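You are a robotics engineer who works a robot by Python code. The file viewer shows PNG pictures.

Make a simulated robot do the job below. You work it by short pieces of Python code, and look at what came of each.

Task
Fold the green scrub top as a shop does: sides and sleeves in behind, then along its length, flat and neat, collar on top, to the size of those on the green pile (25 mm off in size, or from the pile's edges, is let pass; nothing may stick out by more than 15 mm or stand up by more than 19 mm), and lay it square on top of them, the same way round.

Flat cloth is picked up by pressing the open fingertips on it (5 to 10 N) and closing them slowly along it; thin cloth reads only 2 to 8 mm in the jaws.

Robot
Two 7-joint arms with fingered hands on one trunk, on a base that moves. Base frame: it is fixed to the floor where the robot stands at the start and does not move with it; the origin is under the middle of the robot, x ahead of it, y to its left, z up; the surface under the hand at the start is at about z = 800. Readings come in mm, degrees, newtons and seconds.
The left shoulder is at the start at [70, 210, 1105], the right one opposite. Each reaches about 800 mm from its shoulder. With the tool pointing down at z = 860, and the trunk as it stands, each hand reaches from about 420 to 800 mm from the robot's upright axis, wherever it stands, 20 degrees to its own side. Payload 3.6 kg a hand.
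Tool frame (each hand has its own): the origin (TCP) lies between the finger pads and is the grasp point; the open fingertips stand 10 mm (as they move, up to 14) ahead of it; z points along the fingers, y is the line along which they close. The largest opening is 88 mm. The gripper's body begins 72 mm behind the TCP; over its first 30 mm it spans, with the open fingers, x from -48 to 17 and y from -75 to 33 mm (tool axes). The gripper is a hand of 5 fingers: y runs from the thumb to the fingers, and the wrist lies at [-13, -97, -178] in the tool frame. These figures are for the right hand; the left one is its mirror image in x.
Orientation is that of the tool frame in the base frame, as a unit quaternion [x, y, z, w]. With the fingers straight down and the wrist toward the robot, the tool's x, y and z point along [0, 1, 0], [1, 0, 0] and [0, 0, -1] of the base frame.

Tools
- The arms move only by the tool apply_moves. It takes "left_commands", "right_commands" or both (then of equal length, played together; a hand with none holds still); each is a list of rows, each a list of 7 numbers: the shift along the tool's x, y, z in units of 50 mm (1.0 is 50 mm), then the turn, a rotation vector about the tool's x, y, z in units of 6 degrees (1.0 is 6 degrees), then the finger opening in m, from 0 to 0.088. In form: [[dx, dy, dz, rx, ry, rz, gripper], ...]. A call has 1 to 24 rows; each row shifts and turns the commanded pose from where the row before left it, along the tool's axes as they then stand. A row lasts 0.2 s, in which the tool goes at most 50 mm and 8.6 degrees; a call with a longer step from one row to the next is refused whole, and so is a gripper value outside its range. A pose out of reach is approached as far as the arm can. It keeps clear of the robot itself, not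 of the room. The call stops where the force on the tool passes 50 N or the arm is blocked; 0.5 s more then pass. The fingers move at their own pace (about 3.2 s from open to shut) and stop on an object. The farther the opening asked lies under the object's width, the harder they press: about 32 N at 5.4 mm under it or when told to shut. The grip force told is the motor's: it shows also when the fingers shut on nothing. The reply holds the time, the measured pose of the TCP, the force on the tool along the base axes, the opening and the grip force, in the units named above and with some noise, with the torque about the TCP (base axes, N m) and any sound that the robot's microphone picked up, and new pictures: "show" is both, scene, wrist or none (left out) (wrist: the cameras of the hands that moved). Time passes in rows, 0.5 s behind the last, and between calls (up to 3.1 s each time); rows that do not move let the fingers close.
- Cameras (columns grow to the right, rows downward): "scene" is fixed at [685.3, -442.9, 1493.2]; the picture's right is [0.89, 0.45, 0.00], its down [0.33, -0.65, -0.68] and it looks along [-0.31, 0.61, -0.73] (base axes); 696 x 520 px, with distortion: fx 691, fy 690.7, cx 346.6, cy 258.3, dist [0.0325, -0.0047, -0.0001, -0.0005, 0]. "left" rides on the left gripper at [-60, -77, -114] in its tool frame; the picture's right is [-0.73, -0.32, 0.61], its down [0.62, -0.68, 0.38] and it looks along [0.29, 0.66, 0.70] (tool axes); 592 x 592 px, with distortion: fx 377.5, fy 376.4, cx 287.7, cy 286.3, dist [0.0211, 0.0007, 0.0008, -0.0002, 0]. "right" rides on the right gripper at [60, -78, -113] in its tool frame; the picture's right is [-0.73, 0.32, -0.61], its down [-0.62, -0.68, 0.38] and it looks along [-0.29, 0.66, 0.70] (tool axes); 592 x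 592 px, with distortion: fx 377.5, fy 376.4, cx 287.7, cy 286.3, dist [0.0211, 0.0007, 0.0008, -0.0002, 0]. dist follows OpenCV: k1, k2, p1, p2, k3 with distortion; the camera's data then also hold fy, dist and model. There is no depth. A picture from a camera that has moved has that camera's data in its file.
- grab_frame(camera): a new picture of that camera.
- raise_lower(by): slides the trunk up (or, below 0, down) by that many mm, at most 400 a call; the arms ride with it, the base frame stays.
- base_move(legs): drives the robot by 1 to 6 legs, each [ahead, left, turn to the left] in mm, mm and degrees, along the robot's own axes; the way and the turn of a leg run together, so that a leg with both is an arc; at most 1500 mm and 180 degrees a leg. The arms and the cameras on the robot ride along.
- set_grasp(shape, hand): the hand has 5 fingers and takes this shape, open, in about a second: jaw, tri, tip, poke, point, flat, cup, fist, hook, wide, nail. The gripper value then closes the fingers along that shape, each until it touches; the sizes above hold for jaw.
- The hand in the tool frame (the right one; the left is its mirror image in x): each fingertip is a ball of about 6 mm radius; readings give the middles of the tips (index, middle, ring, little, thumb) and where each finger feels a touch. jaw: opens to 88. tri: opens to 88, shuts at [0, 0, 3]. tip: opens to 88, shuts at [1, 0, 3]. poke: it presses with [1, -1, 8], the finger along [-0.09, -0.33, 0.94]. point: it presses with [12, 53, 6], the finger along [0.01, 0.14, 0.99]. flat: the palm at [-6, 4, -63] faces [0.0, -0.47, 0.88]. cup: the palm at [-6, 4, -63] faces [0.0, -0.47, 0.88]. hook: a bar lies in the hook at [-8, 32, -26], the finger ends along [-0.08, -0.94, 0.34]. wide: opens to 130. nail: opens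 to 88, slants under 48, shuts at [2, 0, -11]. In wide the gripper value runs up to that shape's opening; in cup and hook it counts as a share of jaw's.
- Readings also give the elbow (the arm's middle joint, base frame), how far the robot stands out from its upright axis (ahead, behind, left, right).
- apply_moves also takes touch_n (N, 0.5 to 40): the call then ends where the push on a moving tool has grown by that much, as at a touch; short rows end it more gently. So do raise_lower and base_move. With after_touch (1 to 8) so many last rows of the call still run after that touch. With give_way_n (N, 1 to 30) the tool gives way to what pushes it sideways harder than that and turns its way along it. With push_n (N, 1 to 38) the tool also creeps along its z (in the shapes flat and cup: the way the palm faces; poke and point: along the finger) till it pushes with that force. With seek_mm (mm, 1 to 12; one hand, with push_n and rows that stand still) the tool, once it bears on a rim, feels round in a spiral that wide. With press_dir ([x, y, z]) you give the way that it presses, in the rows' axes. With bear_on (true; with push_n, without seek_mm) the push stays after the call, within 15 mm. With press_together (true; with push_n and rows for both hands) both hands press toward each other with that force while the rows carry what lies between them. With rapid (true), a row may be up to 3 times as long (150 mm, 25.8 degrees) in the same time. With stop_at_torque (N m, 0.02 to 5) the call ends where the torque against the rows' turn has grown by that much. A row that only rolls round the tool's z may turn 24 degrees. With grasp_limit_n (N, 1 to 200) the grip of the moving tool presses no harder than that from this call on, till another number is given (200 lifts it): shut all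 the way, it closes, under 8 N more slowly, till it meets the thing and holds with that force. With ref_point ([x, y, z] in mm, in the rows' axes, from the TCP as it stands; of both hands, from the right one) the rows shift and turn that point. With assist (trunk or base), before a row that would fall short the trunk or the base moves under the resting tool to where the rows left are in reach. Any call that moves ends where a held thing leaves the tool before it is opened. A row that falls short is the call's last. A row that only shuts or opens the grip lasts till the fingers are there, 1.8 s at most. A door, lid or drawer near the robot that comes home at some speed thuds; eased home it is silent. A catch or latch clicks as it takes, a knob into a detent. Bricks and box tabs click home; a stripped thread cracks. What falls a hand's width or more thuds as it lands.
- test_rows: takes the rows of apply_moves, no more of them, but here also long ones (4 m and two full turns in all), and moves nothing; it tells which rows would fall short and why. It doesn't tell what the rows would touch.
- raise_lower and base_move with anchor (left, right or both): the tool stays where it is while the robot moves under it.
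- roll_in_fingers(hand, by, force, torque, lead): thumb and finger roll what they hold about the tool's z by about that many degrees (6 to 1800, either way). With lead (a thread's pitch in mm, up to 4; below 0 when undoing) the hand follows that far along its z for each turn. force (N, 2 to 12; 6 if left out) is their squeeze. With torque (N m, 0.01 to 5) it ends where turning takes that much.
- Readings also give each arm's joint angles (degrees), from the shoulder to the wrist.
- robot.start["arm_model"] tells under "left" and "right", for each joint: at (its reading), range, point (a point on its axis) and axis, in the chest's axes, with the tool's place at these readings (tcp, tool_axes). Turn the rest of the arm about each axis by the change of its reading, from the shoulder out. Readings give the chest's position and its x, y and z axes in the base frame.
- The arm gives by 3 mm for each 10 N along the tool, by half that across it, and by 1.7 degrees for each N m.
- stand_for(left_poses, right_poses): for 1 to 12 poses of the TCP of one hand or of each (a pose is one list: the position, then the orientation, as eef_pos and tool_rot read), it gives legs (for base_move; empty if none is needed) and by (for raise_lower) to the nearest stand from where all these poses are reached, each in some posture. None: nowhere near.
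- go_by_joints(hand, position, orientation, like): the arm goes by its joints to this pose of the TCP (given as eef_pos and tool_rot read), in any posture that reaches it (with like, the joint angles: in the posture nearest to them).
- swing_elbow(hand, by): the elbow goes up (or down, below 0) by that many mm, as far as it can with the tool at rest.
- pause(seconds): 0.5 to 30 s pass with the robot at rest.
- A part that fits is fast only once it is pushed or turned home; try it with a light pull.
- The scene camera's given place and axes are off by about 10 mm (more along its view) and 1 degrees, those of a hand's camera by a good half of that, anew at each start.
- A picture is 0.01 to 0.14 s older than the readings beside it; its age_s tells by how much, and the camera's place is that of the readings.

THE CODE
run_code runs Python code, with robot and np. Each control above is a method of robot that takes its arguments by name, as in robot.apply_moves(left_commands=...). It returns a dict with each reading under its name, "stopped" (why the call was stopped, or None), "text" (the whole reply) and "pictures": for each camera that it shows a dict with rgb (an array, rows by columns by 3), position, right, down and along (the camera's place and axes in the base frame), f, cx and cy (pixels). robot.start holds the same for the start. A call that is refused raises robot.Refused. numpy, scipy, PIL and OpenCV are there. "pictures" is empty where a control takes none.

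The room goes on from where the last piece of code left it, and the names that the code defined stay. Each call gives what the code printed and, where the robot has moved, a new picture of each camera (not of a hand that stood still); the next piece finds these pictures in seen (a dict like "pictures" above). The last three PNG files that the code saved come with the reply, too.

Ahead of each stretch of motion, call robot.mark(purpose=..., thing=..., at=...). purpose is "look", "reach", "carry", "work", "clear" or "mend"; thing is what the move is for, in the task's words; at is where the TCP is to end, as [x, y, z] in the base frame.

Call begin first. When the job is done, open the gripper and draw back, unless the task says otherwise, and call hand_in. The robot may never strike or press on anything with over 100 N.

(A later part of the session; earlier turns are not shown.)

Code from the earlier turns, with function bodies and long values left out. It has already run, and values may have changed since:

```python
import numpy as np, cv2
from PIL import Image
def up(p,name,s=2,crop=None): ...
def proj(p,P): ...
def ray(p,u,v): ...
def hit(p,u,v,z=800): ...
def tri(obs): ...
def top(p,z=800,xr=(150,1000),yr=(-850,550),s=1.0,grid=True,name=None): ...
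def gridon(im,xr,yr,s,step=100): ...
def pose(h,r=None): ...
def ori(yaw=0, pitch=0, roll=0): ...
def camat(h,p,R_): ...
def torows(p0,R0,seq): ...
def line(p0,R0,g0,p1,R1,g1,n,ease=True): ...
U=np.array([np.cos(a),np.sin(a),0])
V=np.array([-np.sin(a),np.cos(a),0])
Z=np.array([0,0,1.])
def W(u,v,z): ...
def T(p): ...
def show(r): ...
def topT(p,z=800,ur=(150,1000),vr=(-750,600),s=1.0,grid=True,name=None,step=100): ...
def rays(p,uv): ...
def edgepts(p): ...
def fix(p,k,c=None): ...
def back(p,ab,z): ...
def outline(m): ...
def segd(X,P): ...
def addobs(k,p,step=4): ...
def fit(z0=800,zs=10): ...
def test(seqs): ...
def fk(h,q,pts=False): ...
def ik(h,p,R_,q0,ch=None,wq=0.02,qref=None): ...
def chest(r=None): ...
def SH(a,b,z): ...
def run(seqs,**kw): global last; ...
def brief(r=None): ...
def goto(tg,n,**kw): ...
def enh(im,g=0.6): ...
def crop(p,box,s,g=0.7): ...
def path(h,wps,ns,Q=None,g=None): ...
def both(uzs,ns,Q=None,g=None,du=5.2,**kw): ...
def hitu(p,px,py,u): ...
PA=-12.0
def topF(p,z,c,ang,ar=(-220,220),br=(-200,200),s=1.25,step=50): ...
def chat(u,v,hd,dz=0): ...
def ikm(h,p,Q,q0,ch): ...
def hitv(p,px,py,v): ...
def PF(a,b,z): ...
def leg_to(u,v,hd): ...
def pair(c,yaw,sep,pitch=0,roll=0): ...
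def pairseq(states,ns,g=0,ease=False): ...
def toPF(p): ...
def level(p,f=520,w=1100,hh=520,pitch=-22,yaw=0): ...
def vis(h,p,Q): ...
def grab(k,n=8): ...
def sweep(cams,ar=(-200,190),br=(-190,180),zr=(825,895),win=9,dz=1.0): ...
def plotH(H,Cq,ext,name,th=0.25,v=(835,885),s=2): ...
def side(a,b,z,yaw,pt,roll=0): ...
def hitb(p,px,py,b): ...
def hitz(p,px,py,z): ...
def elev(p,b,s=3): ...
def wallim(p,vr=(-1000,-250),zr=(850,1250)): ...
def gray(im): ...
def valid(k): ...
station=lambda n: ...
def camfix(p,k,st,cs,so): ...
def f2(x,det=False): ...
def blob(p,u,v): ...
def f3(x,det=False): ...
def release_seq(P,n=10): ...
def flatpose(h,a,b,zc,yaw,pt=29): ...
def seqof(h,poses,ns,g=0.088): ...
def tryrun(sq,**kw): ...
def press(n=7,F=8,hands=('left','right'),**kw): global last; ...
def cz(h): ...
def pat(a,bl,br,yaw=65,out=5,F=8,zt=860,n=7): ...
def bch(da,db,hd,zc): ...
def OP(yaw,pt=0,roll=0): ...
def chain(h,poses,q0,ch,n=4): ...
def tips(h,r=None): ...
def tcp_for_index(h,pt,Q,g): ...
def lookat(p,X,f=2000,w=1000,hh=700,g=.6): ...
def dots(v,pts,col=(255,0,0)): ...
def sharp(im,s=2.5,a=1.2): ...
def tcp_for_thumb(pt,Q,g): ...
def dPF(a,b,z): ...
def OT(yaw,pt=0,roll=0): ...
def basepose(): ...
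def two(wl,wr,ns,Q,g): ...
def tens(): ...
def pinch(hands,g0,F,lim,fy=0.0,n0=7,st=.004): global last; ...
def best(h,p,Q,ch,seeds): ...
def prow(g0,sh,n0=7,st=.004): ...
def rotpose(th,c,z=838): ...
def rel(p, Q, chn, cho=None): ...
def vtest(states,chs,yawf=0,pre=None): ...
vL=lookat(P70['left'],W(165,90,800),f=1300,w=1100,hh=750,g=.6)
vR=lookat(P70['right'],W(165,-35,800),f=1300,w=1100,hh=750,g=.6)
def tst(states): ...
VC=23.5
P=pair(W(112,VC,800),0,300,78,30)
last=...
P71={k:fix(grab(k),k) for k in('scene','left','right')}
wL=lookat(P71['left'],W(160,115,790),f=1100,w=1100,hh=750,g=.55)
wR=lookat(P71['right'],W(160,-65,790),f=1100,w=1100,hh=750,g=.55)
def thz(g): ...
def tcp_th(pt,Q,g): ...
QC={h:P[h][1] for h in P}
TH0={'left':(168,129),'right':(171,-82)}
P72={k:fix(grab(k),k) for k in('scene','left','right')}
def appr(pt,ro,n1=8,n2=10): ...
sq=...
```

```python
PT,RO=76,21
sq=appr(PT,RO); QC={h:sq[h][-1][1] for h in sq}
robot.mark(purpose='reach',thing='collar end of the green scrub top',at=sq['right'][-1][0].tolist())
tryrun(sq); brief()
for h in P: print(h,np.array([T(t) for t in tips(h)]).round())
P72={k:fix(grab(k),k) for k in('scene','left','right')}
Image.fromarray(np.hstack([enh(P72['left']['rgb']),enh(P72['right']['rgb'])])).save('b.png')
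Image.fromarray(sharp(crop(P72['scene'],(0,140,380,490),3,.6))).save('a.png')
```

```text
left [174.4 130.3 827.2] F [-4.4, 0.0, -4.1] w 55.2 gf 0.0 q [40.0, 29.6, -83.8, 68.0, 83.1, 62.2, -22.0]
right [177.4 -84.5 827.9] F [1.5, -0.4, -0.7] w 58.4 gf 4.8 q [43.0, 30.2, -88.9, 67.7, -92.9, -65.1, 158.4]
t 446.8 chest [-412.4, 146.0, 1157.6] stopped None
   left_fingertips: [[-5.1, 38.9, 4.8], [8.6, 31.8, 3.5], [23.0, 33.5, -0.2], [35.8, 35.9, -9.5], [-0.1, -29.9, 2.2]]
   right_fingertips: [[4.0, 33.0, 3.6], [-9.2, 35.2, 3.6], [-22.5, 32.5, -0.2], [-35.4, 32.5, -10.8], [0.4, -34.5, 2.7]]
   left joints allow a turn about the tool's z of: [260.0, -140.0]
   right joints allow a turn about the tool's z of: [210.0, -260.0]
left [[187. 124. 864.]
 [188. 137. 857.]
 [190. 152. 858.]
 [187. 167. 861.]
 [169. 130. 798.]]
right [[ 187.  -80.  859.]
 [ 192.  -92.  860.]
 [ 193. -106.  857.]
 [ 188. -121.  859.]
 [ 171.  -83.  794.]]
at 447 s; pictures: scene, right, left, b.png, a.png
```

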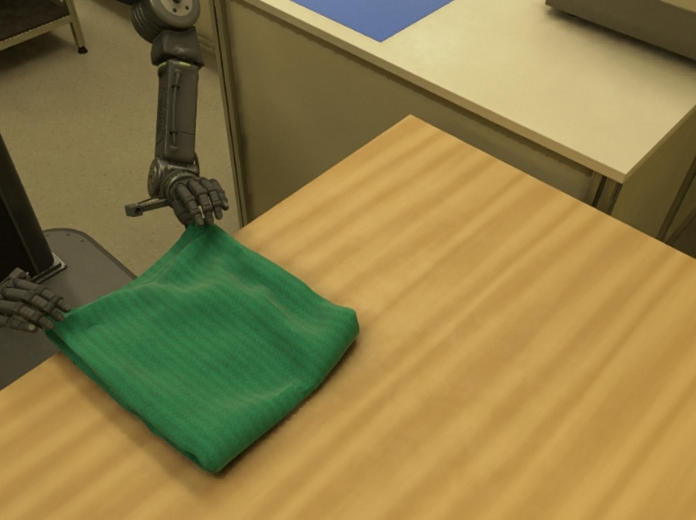

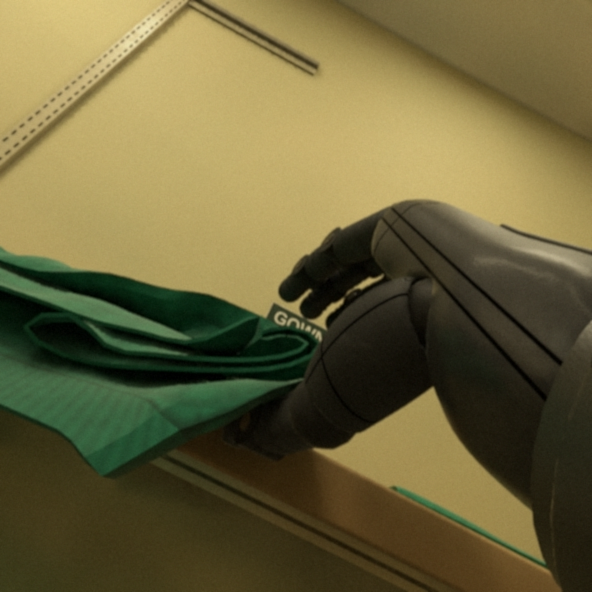

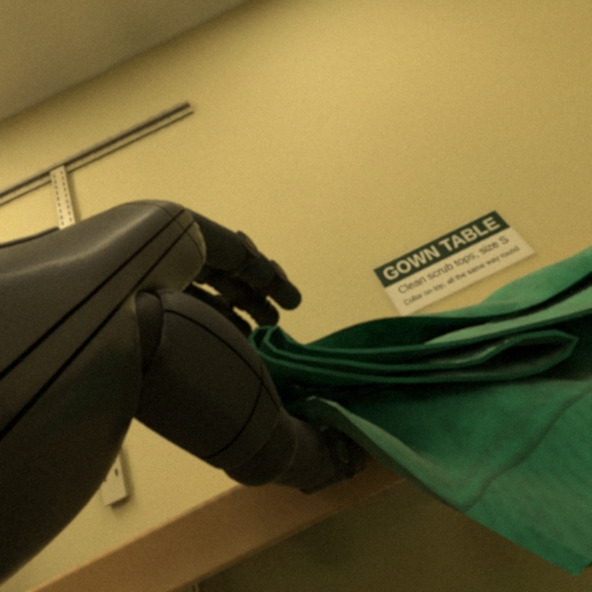

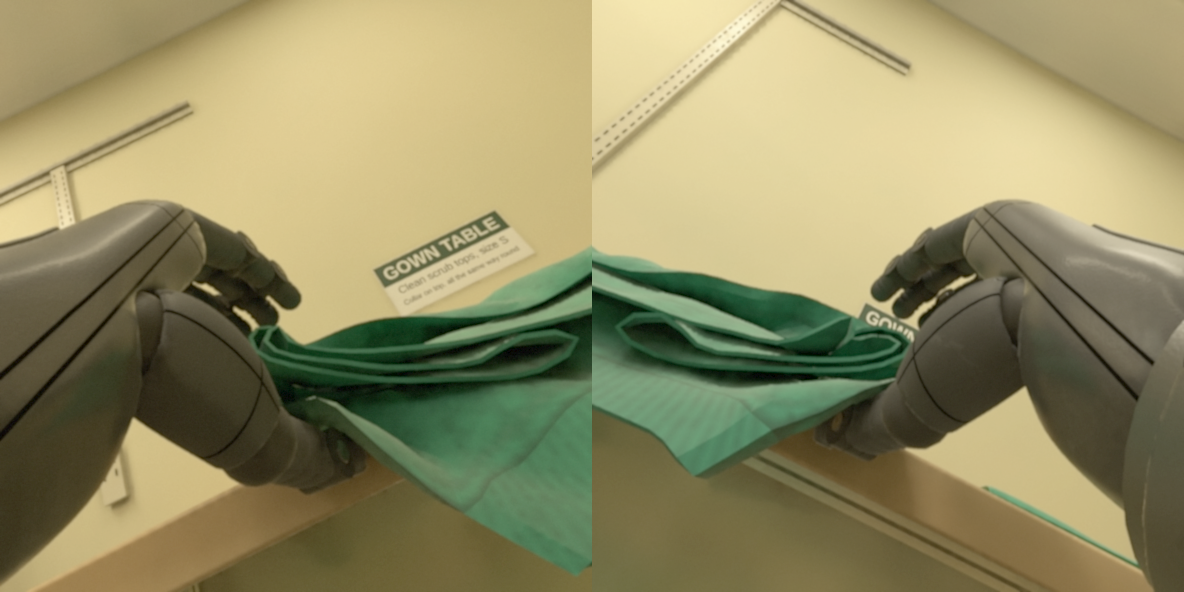

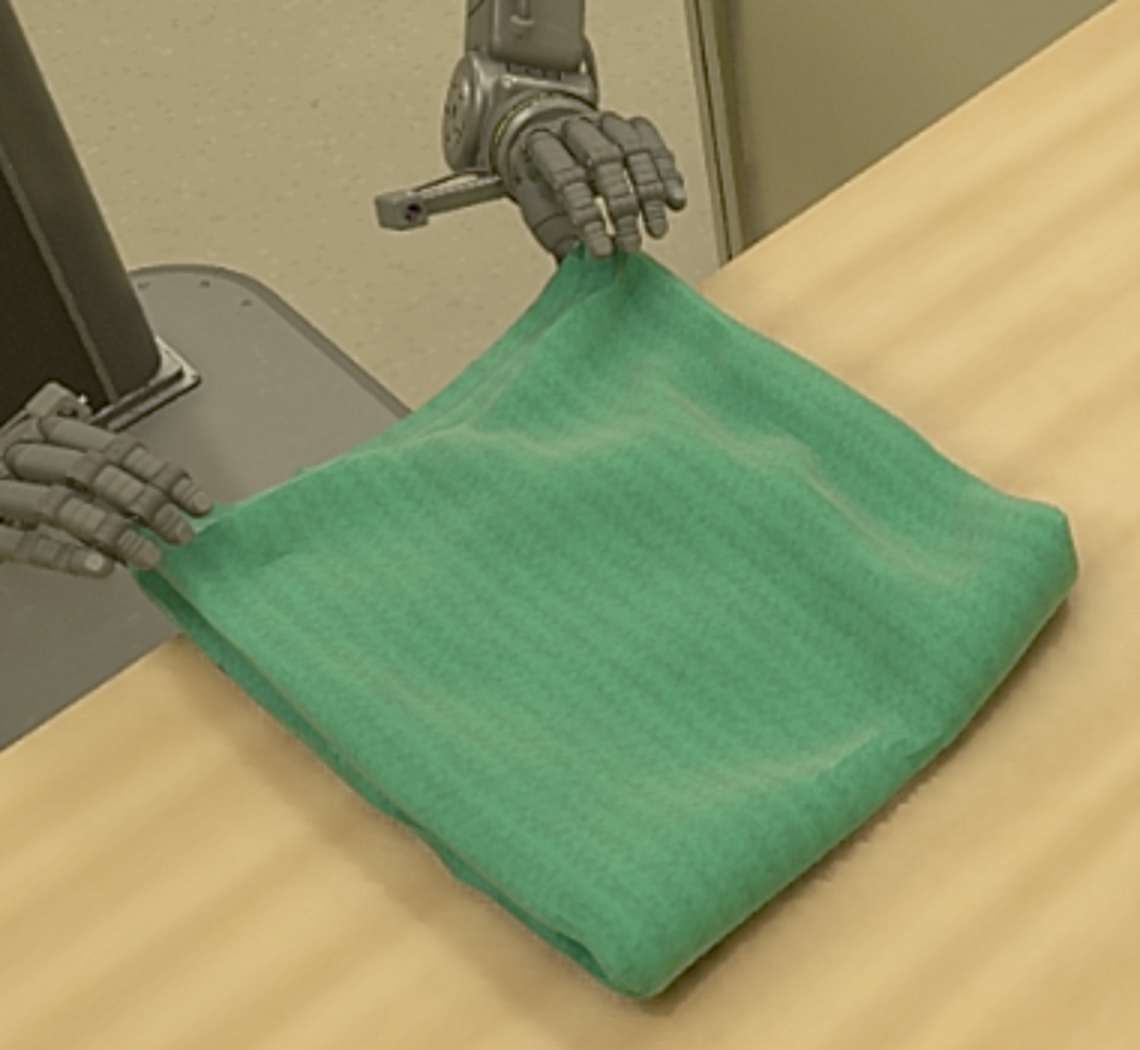

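```python
sq={}
for h in QC:
    u,v=TH0[h]; Q=QC[h]; s=[]
    for t in np.linspace(0,1,12)[1:]:
        g=.056-.044*t; s.append((tcp_th(W(u+1,v,795+4*t),Q,g),Q,g))
    s+=[(s[-1][0],Q,g) for g in(.008,.004,0,0,0)]
    sq[h]=s
robot.mark(purpose='reach',thing='collar end of the green scrub top',at=sq['right'][-1][0].tolist())
tryrun(sq,grasp_limit_n=15); brief()
for h in P: print(h,np.array([T(t) for t in tips(h)]).round())
P73={k:fix(grab(k),k) for k in('scene','left','right')}
Image.fromarray(np.hstack([enh(P73['left']['rgb']),enh(P73['right']['rgb'])])).save('b.png')
Image.fromarray(sharp(crop(P73['scene'],(0,140,380,490),3,.6))).save('a.png')
```

```text
left [169.5 130.5 812.5] F [-4.4, -0.3, -1.9] w 9.6 gf 14.8 q [39.9, 27.9, -86.2, 63.9, 82.2, 65.2, -18.9]
right [172.6 -82.5 812.5] F [1.7, -0.4, 0.3] w 6.4 gf 14.7 q [41.9, 28.1, -89.8, 63.4, -95.0, -67.1, 161.0]
t 451.5 chest [-412.8, 146.1, 1157.7] stopped None
   left_mean force: [-4.14, -0.31, -2.16]
   left_fingertips: [[-5.7, 10.8, 3.0], [8.8, 12.1, 3.9], [23.9, 8.9, 1.4], [35.4, 6.6, -9.6], [-2.0, -5.2, 1.2]]
   right_mean force: [1.57, -0.53, 0.44]
   right_fingertips: [[4.1, 12.6, 3.8], [-9.9, 11.7, 3.1], [-24.1, 5.8, -0.4], [-35.9, 6.8, -10.2], [2.0, -4.7, 1.2]]
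   left joints allow a turn about the tool's z of: [260.0, -140.0]
   right joints allow a turn about the tool's z of: [210.0, -260.0]
left [[173. 124. 823.]
 [179. 137. 823.]
 [181. 152. 819.]
 [175. 167. 818.]
 [169. 128. 807.]]
right [[ 178.  -77.  824.]
 [ 182.  -91.  822.]
 [ 182. -105.  816.]
 [ 177. -120.  818.]
 [ 172.  -80.  808.]]
at 452 s; pictures: scene, right, left, b.png, a.png
```

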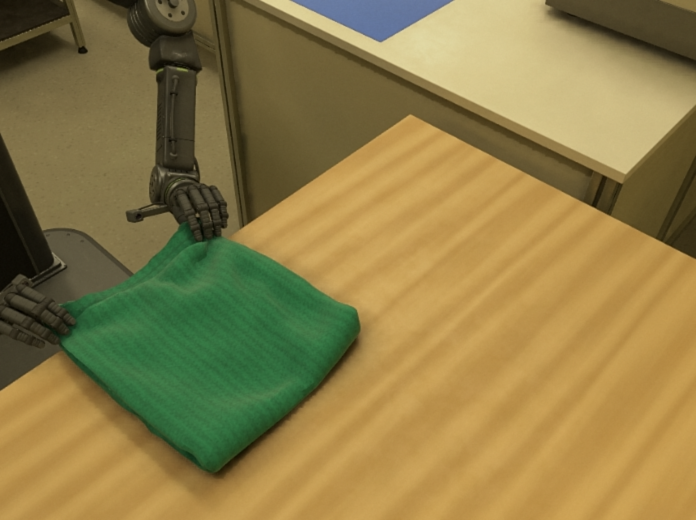

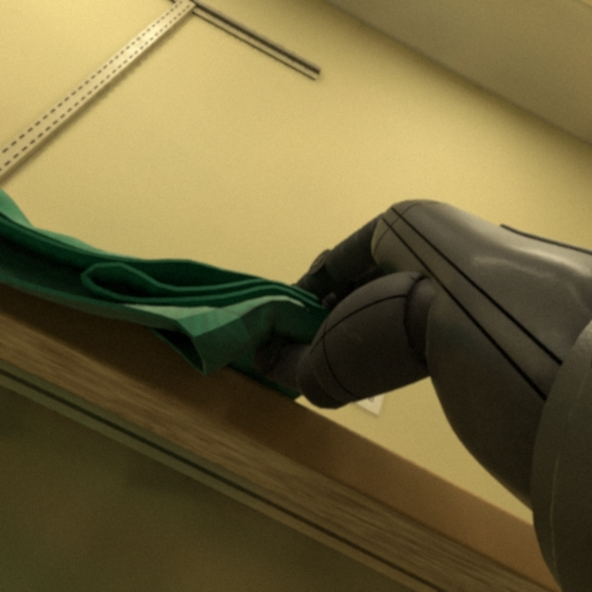

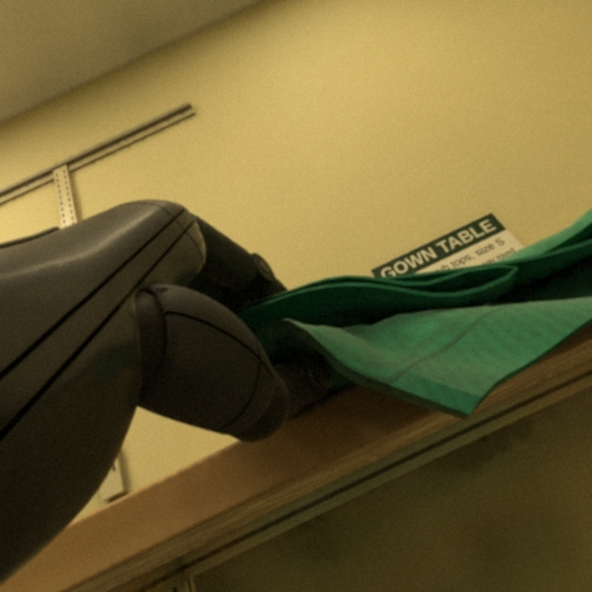

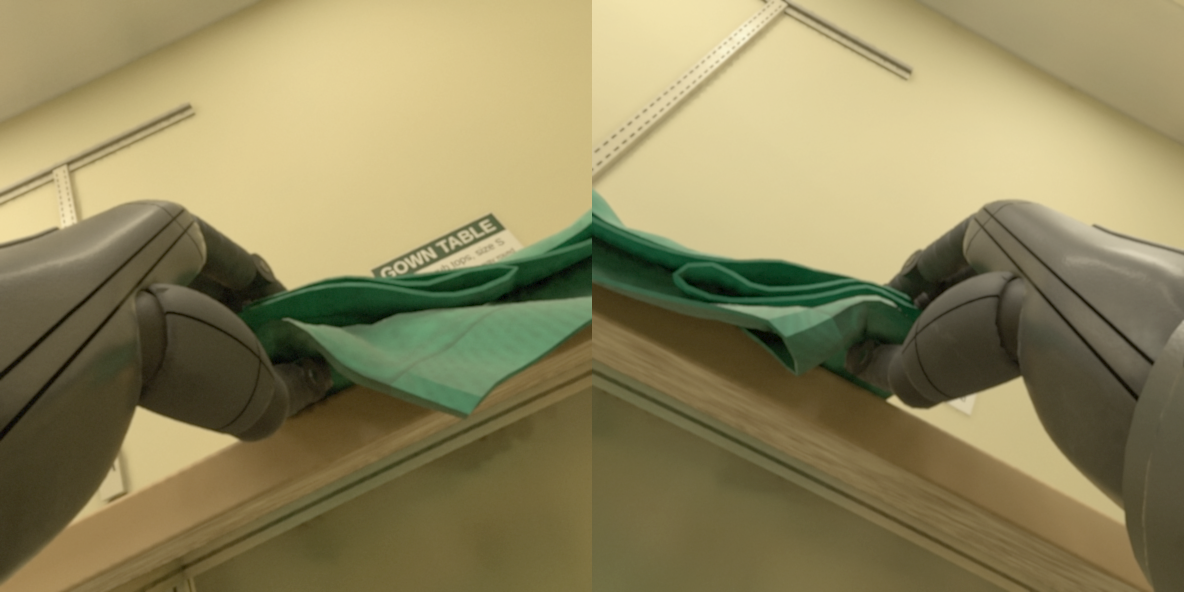

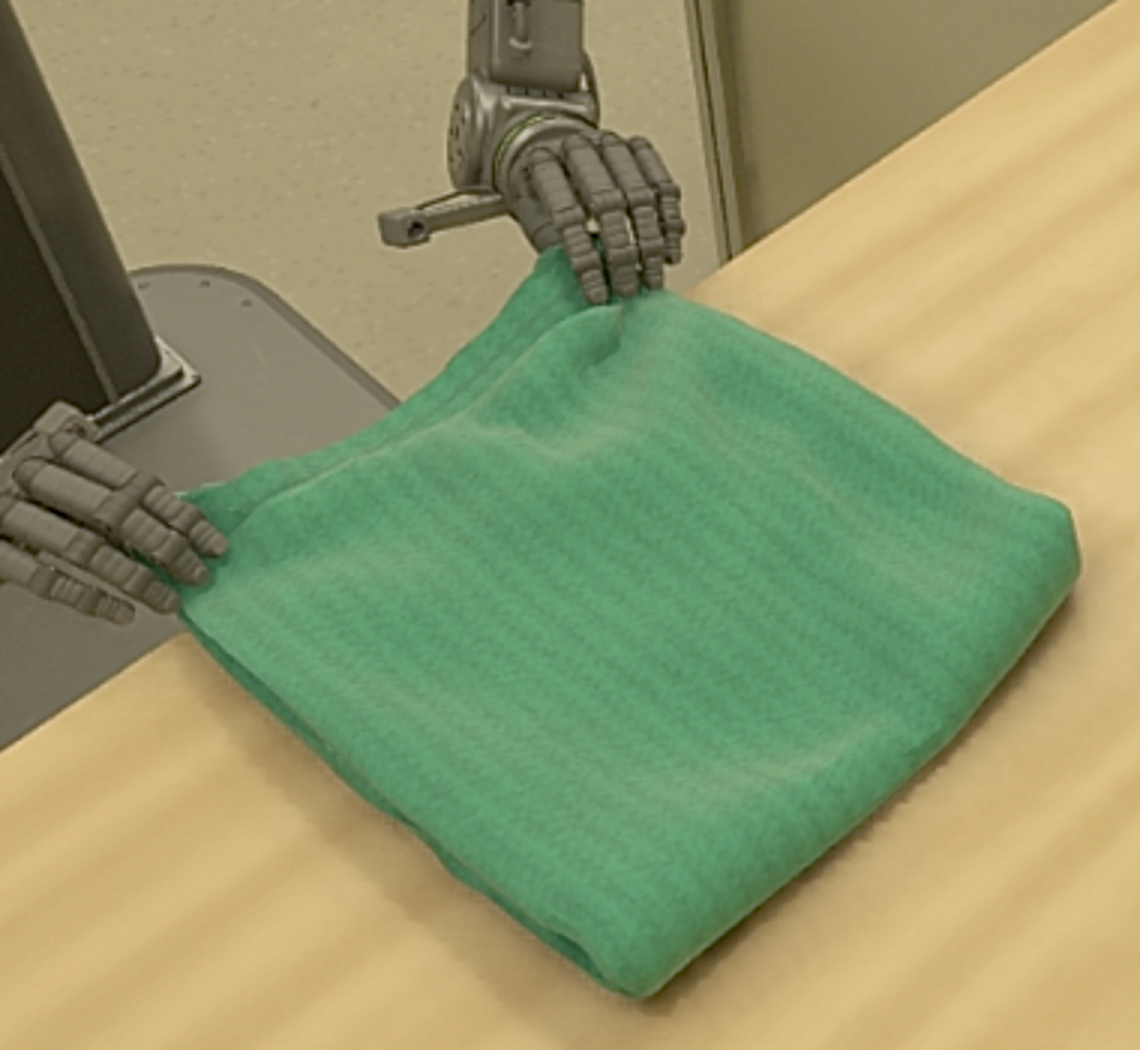

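```python
c0=(pose('left')[0]+pose('right')[0])/2; d=T(pose('left')[0])-T(pose('right')[0]); SEP=float(np.linalg.norm(d)); print(T(c0),SEP,np.degrees(np.arctan2(-d[0],d[1])))
VC=T(c0)[1]; y0=float(np.degrees(np.arctan2(-d[0],d[1])))
sts=[(c0,y0,SEP,PT,RO),(W(178,VC,860),y0,SEP,69,RO),(W(198,VC,930),0,SEP+1,52,RO),(W(222,VC,1000),0,SEP+1,33,RO)]
sq=pairseq(sts,[5,6,6])
robot.mark(purpose='carry',thing='folded green scrub top',at=sq['right'][-1][0].tolist())
tryrun(sq); brief()
P74={k:fix(grab(k),k) for k in('scene','left','right')}
Image.fromarray(np.hstack([enh(P74['left']['rgb']),enh(P74['right']['rgb'])])).save('b.png')
Image.fromarray(sharp(crop(P74['scene'],(0,60,380,490),3,.6))).save('a.png')
```

```text
[171.   24.  812.5] 213.01251136963765 0.8349211721358641
left [ 222.   131.4 1000. ] F [-2.1, -0.9, -2.9] w 6.8 gf 15.2 q [33.6, 11.6, -16.0, 100.5, 17.5, -56.3, 23.5]
right [222.7 -84.1 999.1] F [0.6, 0.7, -1.1] w 5.6 gf 14.6 q [81.3, 45.4, -91.9, 100.6, 11.5, -38.9, 97.6]
t 457.4 chest [-412.0, 145.4, 1158.4] stopped None
   left_fingertips: [[-6.5, 10.4, 3.3], [9.4, 10.2, 3.4], [23.2, 4.9, 0.6], [36.1, 5.6, -10.0], [-2.1, -7.4, 0.8]]
   right_fingertips: [[3.6, 11.5, 3.9], [-9.3, 8.9, 2.3], [-22.8, 5.8, 1.5], [-36.1, 4.8, -9.8], [1.0, -6.0, 2.1]]
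   left joints allow a turn about the tool's z of: [180.0, -50.0]
   right joints allow a turn about the tool's z of: [160.0, -340.0]
at 458 s; pictures: scene, right, left, b.png, a.png
```

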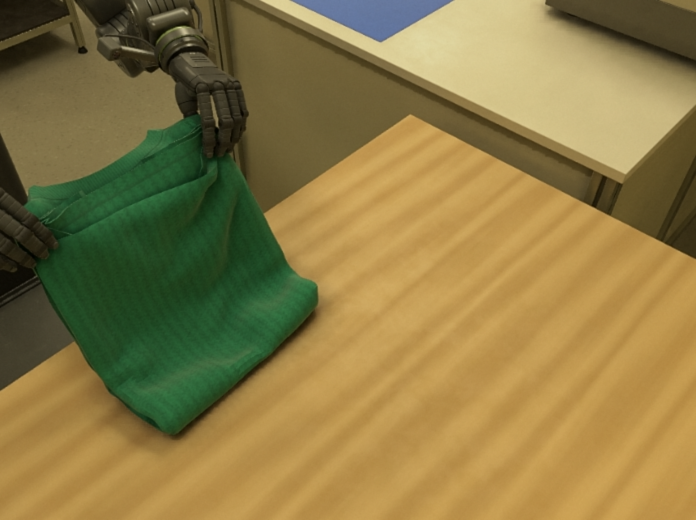

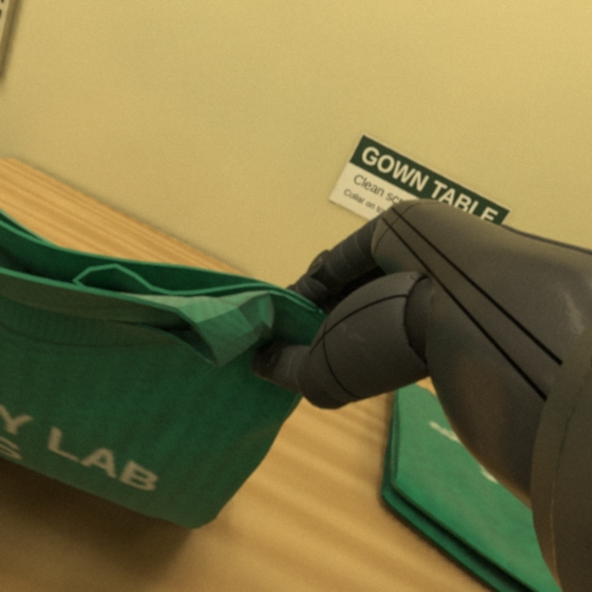

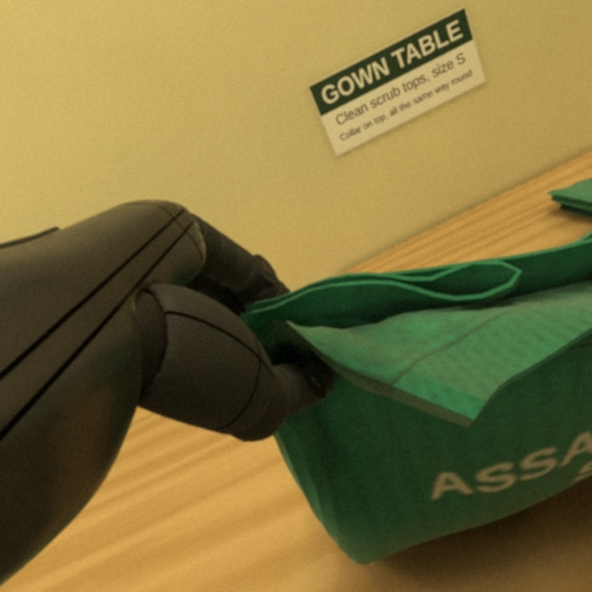

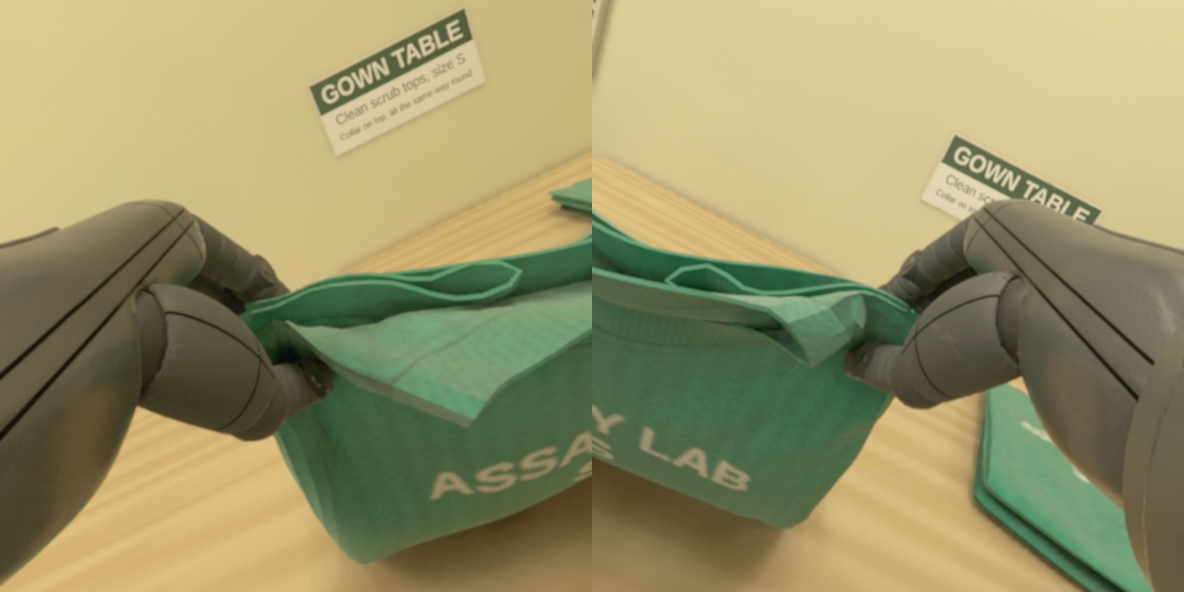

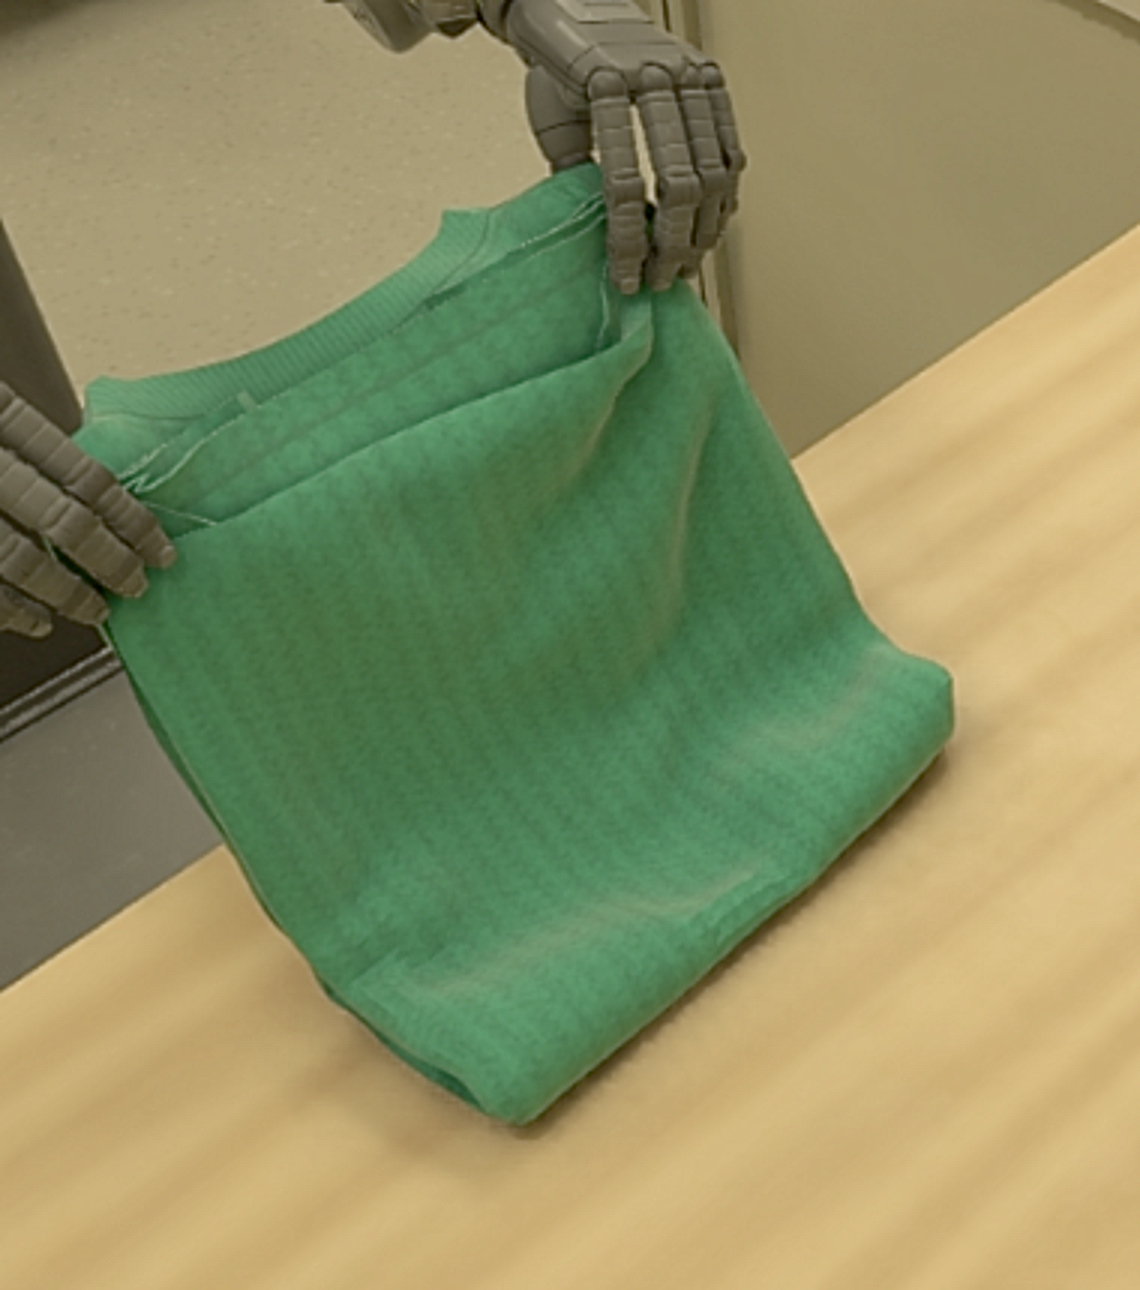

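```python
def vt(states,chs):
    sq={'left':[],'right':[]}
    for s,ch in zip(states,chs):
        P=pair(*s)
        for h in sq: sq[h].append((*(P[h] if ch is None else rel(*P[h],ch)),.0))
    return robot.test_rows(**{h+'_commands':torows(*pose(h),sq[h]) for h in sq})['text'].split('\n')[0][:330]
for zc,da,da2,pe,ro in((1240,-90,60,-30,21),(1240,-90,60,-40,21),(1280,-90,60,-35,21),(1240,-120,60,-35,21),(1240,-90,80,-45,21),(1200,-120,60,-35,21)):
    ch2,t=bch(da,0,0,zc); ch3,t3=bch(da2,0,0,zc)
    st=[(W(u,VC,z),0,214,pt,RO) for u,z,pt in((232,1060,20),(215,1105,12),(130,1110,8))]
    st2=[(PF(a,-6,z),PA,214,pt,ro) for a,z,pt in((-170,1150,0),(-160,1110,-3),(-100,1050,-10),(-20,980,-18))]
    st3=[(PF(a,-6,z),PA,214,pt,ro) for a,z,pt in((-20,980,-18),(50,910,pe+5),(115,858,pe))]
    print(zc,da,da2,pe,t3[:2].round(),vt(st+st2+st3,[None]*3+[ch2]*4+[ch3]*3))
print(last.get('stands out') or [l for l in last['text'].split('\n') if l.startswith('stands')])
```

```text
1240 -90 60 -30 [  92. -344.] every row is in reach
1240 -90 60 -40 [  92. -344.] every row is in reach
1280 -90 60 -35 [  92. -344.] every row is in reach
1240 -120 60 -35 [  92. -344.] every row is in reach
1240 -90 80 -45 [ 112. -348.] every row is in reach
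1200 -120 60 -35 [  92. -344.] every row is in reach
[690.0, 270.0, 330.0, 480.0]
at 458 s; pictures: scene
```

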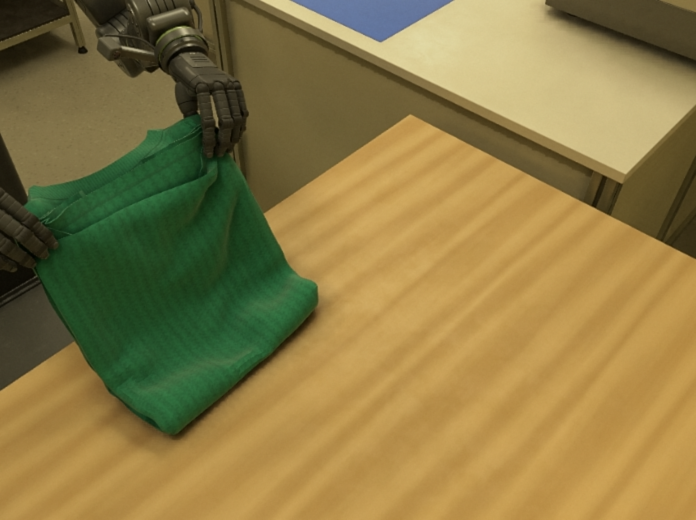

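```python
c0=(pose('left')[0]+pose('right')[0])/2
sq=pairseq([(c0,0,214,33,RO),(W(232,VC,1070),0,214,17,RO)],[7])
robot.mark(purpose='carry',thing='folded green scrub top',at=(sq['right'][-1][0]+Z*85).tolist())
if tryrun(sq):
    last=robot.raise_lower(by=85); brief()
P75={k:fix(grab(k),k) for k in('scene','left','right')}
Image.fromarray(np.hstack([enh(P75['left']['rgb']),enh(P75['right']['rgb'])])).save('b.png')
Image.fromarray(sharp(crop(P75['scene'],(0,0,380,430),3,.6))).save('a.png')
```

```text
left [ 232.4  131.2 1154.1] F [-1.7, -0.3, -2.2] w 6.8 gf 15.0 q [54.5, 15.1, -21.8, 91.1, 29.3, -78.1, 31.8]
right [ 233.3  -83.  1154.6] F [0.1, 0.5, -1.5] w 4.4 gf 14.6 q [101.7, 40.4, -99.6, 91.1, 58.8, -41.7, 73.5]
t 461.5 chest [-410.9, 145.1, 1242.7] stopped None
   left_fingertips: [[-6.5, 10.4, 3.3], [9.4, 10.2, 3.4], [23.2, 4.9, 0.6], [36.1, 5.6, -10.0], [-2.1, -7.4, 0.8]]
   right_fingertips: [[5.9, 11.4, 2.9], [-9.0, 8.8, 3.2], [-22.2, 3.8, 1.1], [-36.1, 4.8, -9.8], [2.1, -6.7, 1.7]]
at 463 s; pictures: scene, right, left, b.png, a.png
```

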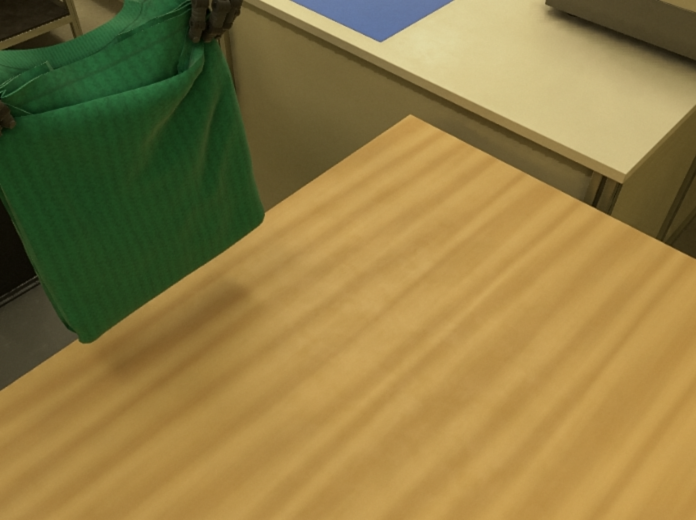

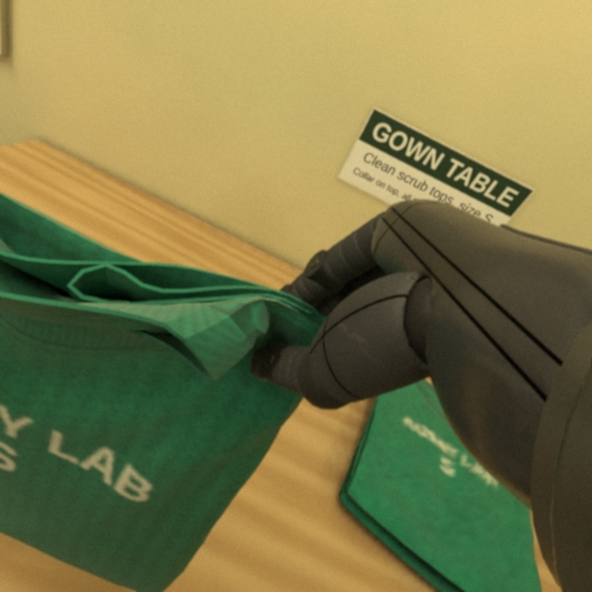

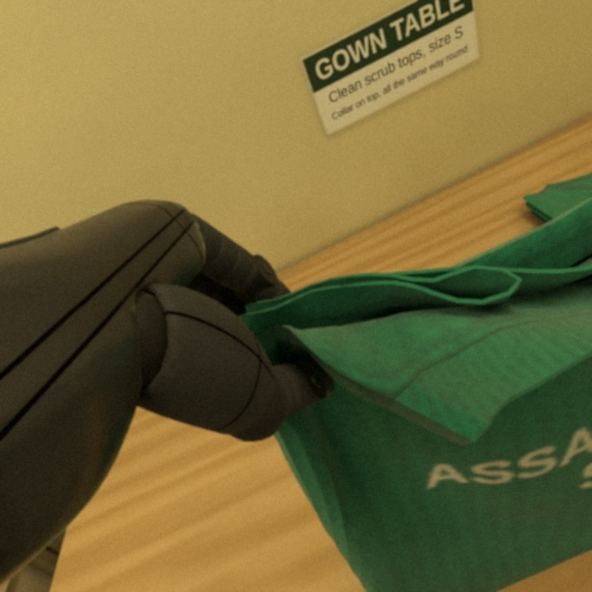

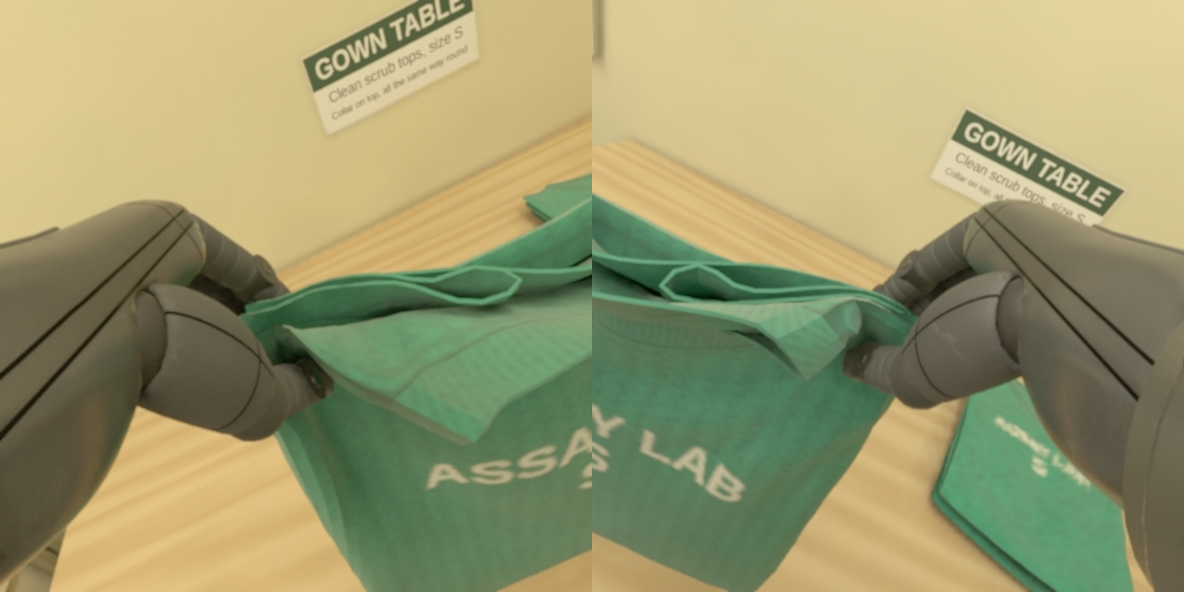

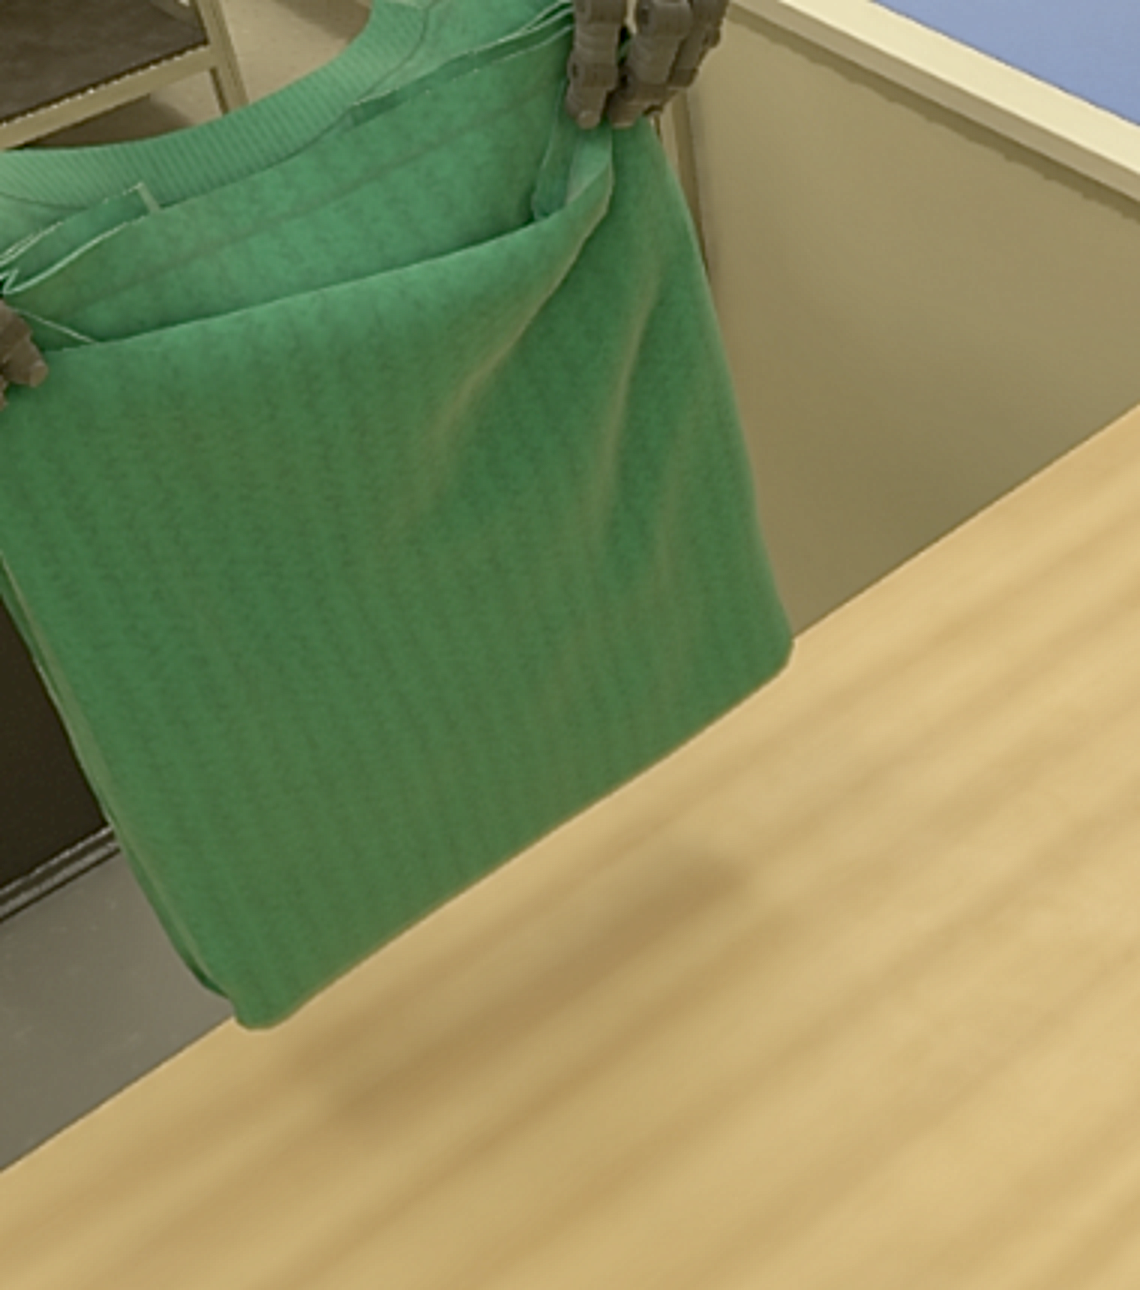

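```python
s=P75['scene']
for nm,(x,y) in dict(L=(263,221),R=(83,342),Rside=(72,332),mid=(175,284),Lside=(250,160),Rside2=(30,262)).items():
    print(nm,[hitu(s,x,y,u).round().tolist() for u in(225,235,245,255,265)])
for nm,obs in dict(R=[(s,85,342),(P75['right'],158,594)],L=[(s,263,221),(P75['left'],385,620)]).items():
    X,e=tri(obs); print(nm,T(X),np.round(e,1))
def front(p,u,vr=(200,-160),zr=(1240,820),sc=2):
    B,Zs=np.meshgrid(np.arange(vr[0],vr[1],-1/sc),np.arange(zr[0],zr[1],-1/sc))
    uv=np.nan_to_num(proj(p,u*U+B[...,None]*V+Zs[...,None]*Z),nan=-10).astype(np.float32)
    return gridon(cv2.remap(enh(p['rgb'],.65),uv[...,0],uv[...,1],cv2.INTER_CUBIC),(zr[1],zr[0]),(vr[1],vr[0]),sc,50)
Image.fromarray(np.hstack([front(P75['left'],232),front(P75['right'],232)])).save('a.png')
Image.fromarray(front(s,250)).save('b.png')
```

```text
L [[225.0, 200.0, 838.0], [235.0, 192.0, 850.0], [245.0, 185.0, 862.0], [255.0, 177.0, 873.0], [265.0, 169.0, 885.0]]
R [[225.0, -87.0, 834.0], [235.0, -90.0, 846.0], [245.0, -92.0, 858.0], [255.0, -95.0, 869.0], [265.0, -98.0, 881.0]]
Rside [[225.0, -94.0, 860.0], [235.0, -96.0, 871.0], [245.0, -99.0, 882.0], [255.0, -101.0, 894.0], [265.0, -104.0, 905.0]]
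mid [[225.0, 47.0, 829.0], [235.0, 42.0, 841.0], [245.0, 37.0, 853.0], [255.0, 32.0, 865.0], [265.0, 26.0, 877.0]]
Lside [[225.0, 190.0, 952.0], [235.0, 182.0, 962.0], [245.0, 175.0, 971.0], [255.0, 167.0, 981.0], [265.0, 160.0, 991.0]]
Rside2 [[225.0, -103.0, 985.0], [235.0, -105.0, 994.0], [245.0, -107.0, 1004.0], [255.0, -110.0, 1013.0], [265.0, -112.0, 1022.0]]
R [241.1 -93.6 852.2] [4.2 4.2]
L [244.4 178.4 862.1] [5.6 5.6]
at 463 s; pictures: a.png, b.png
```

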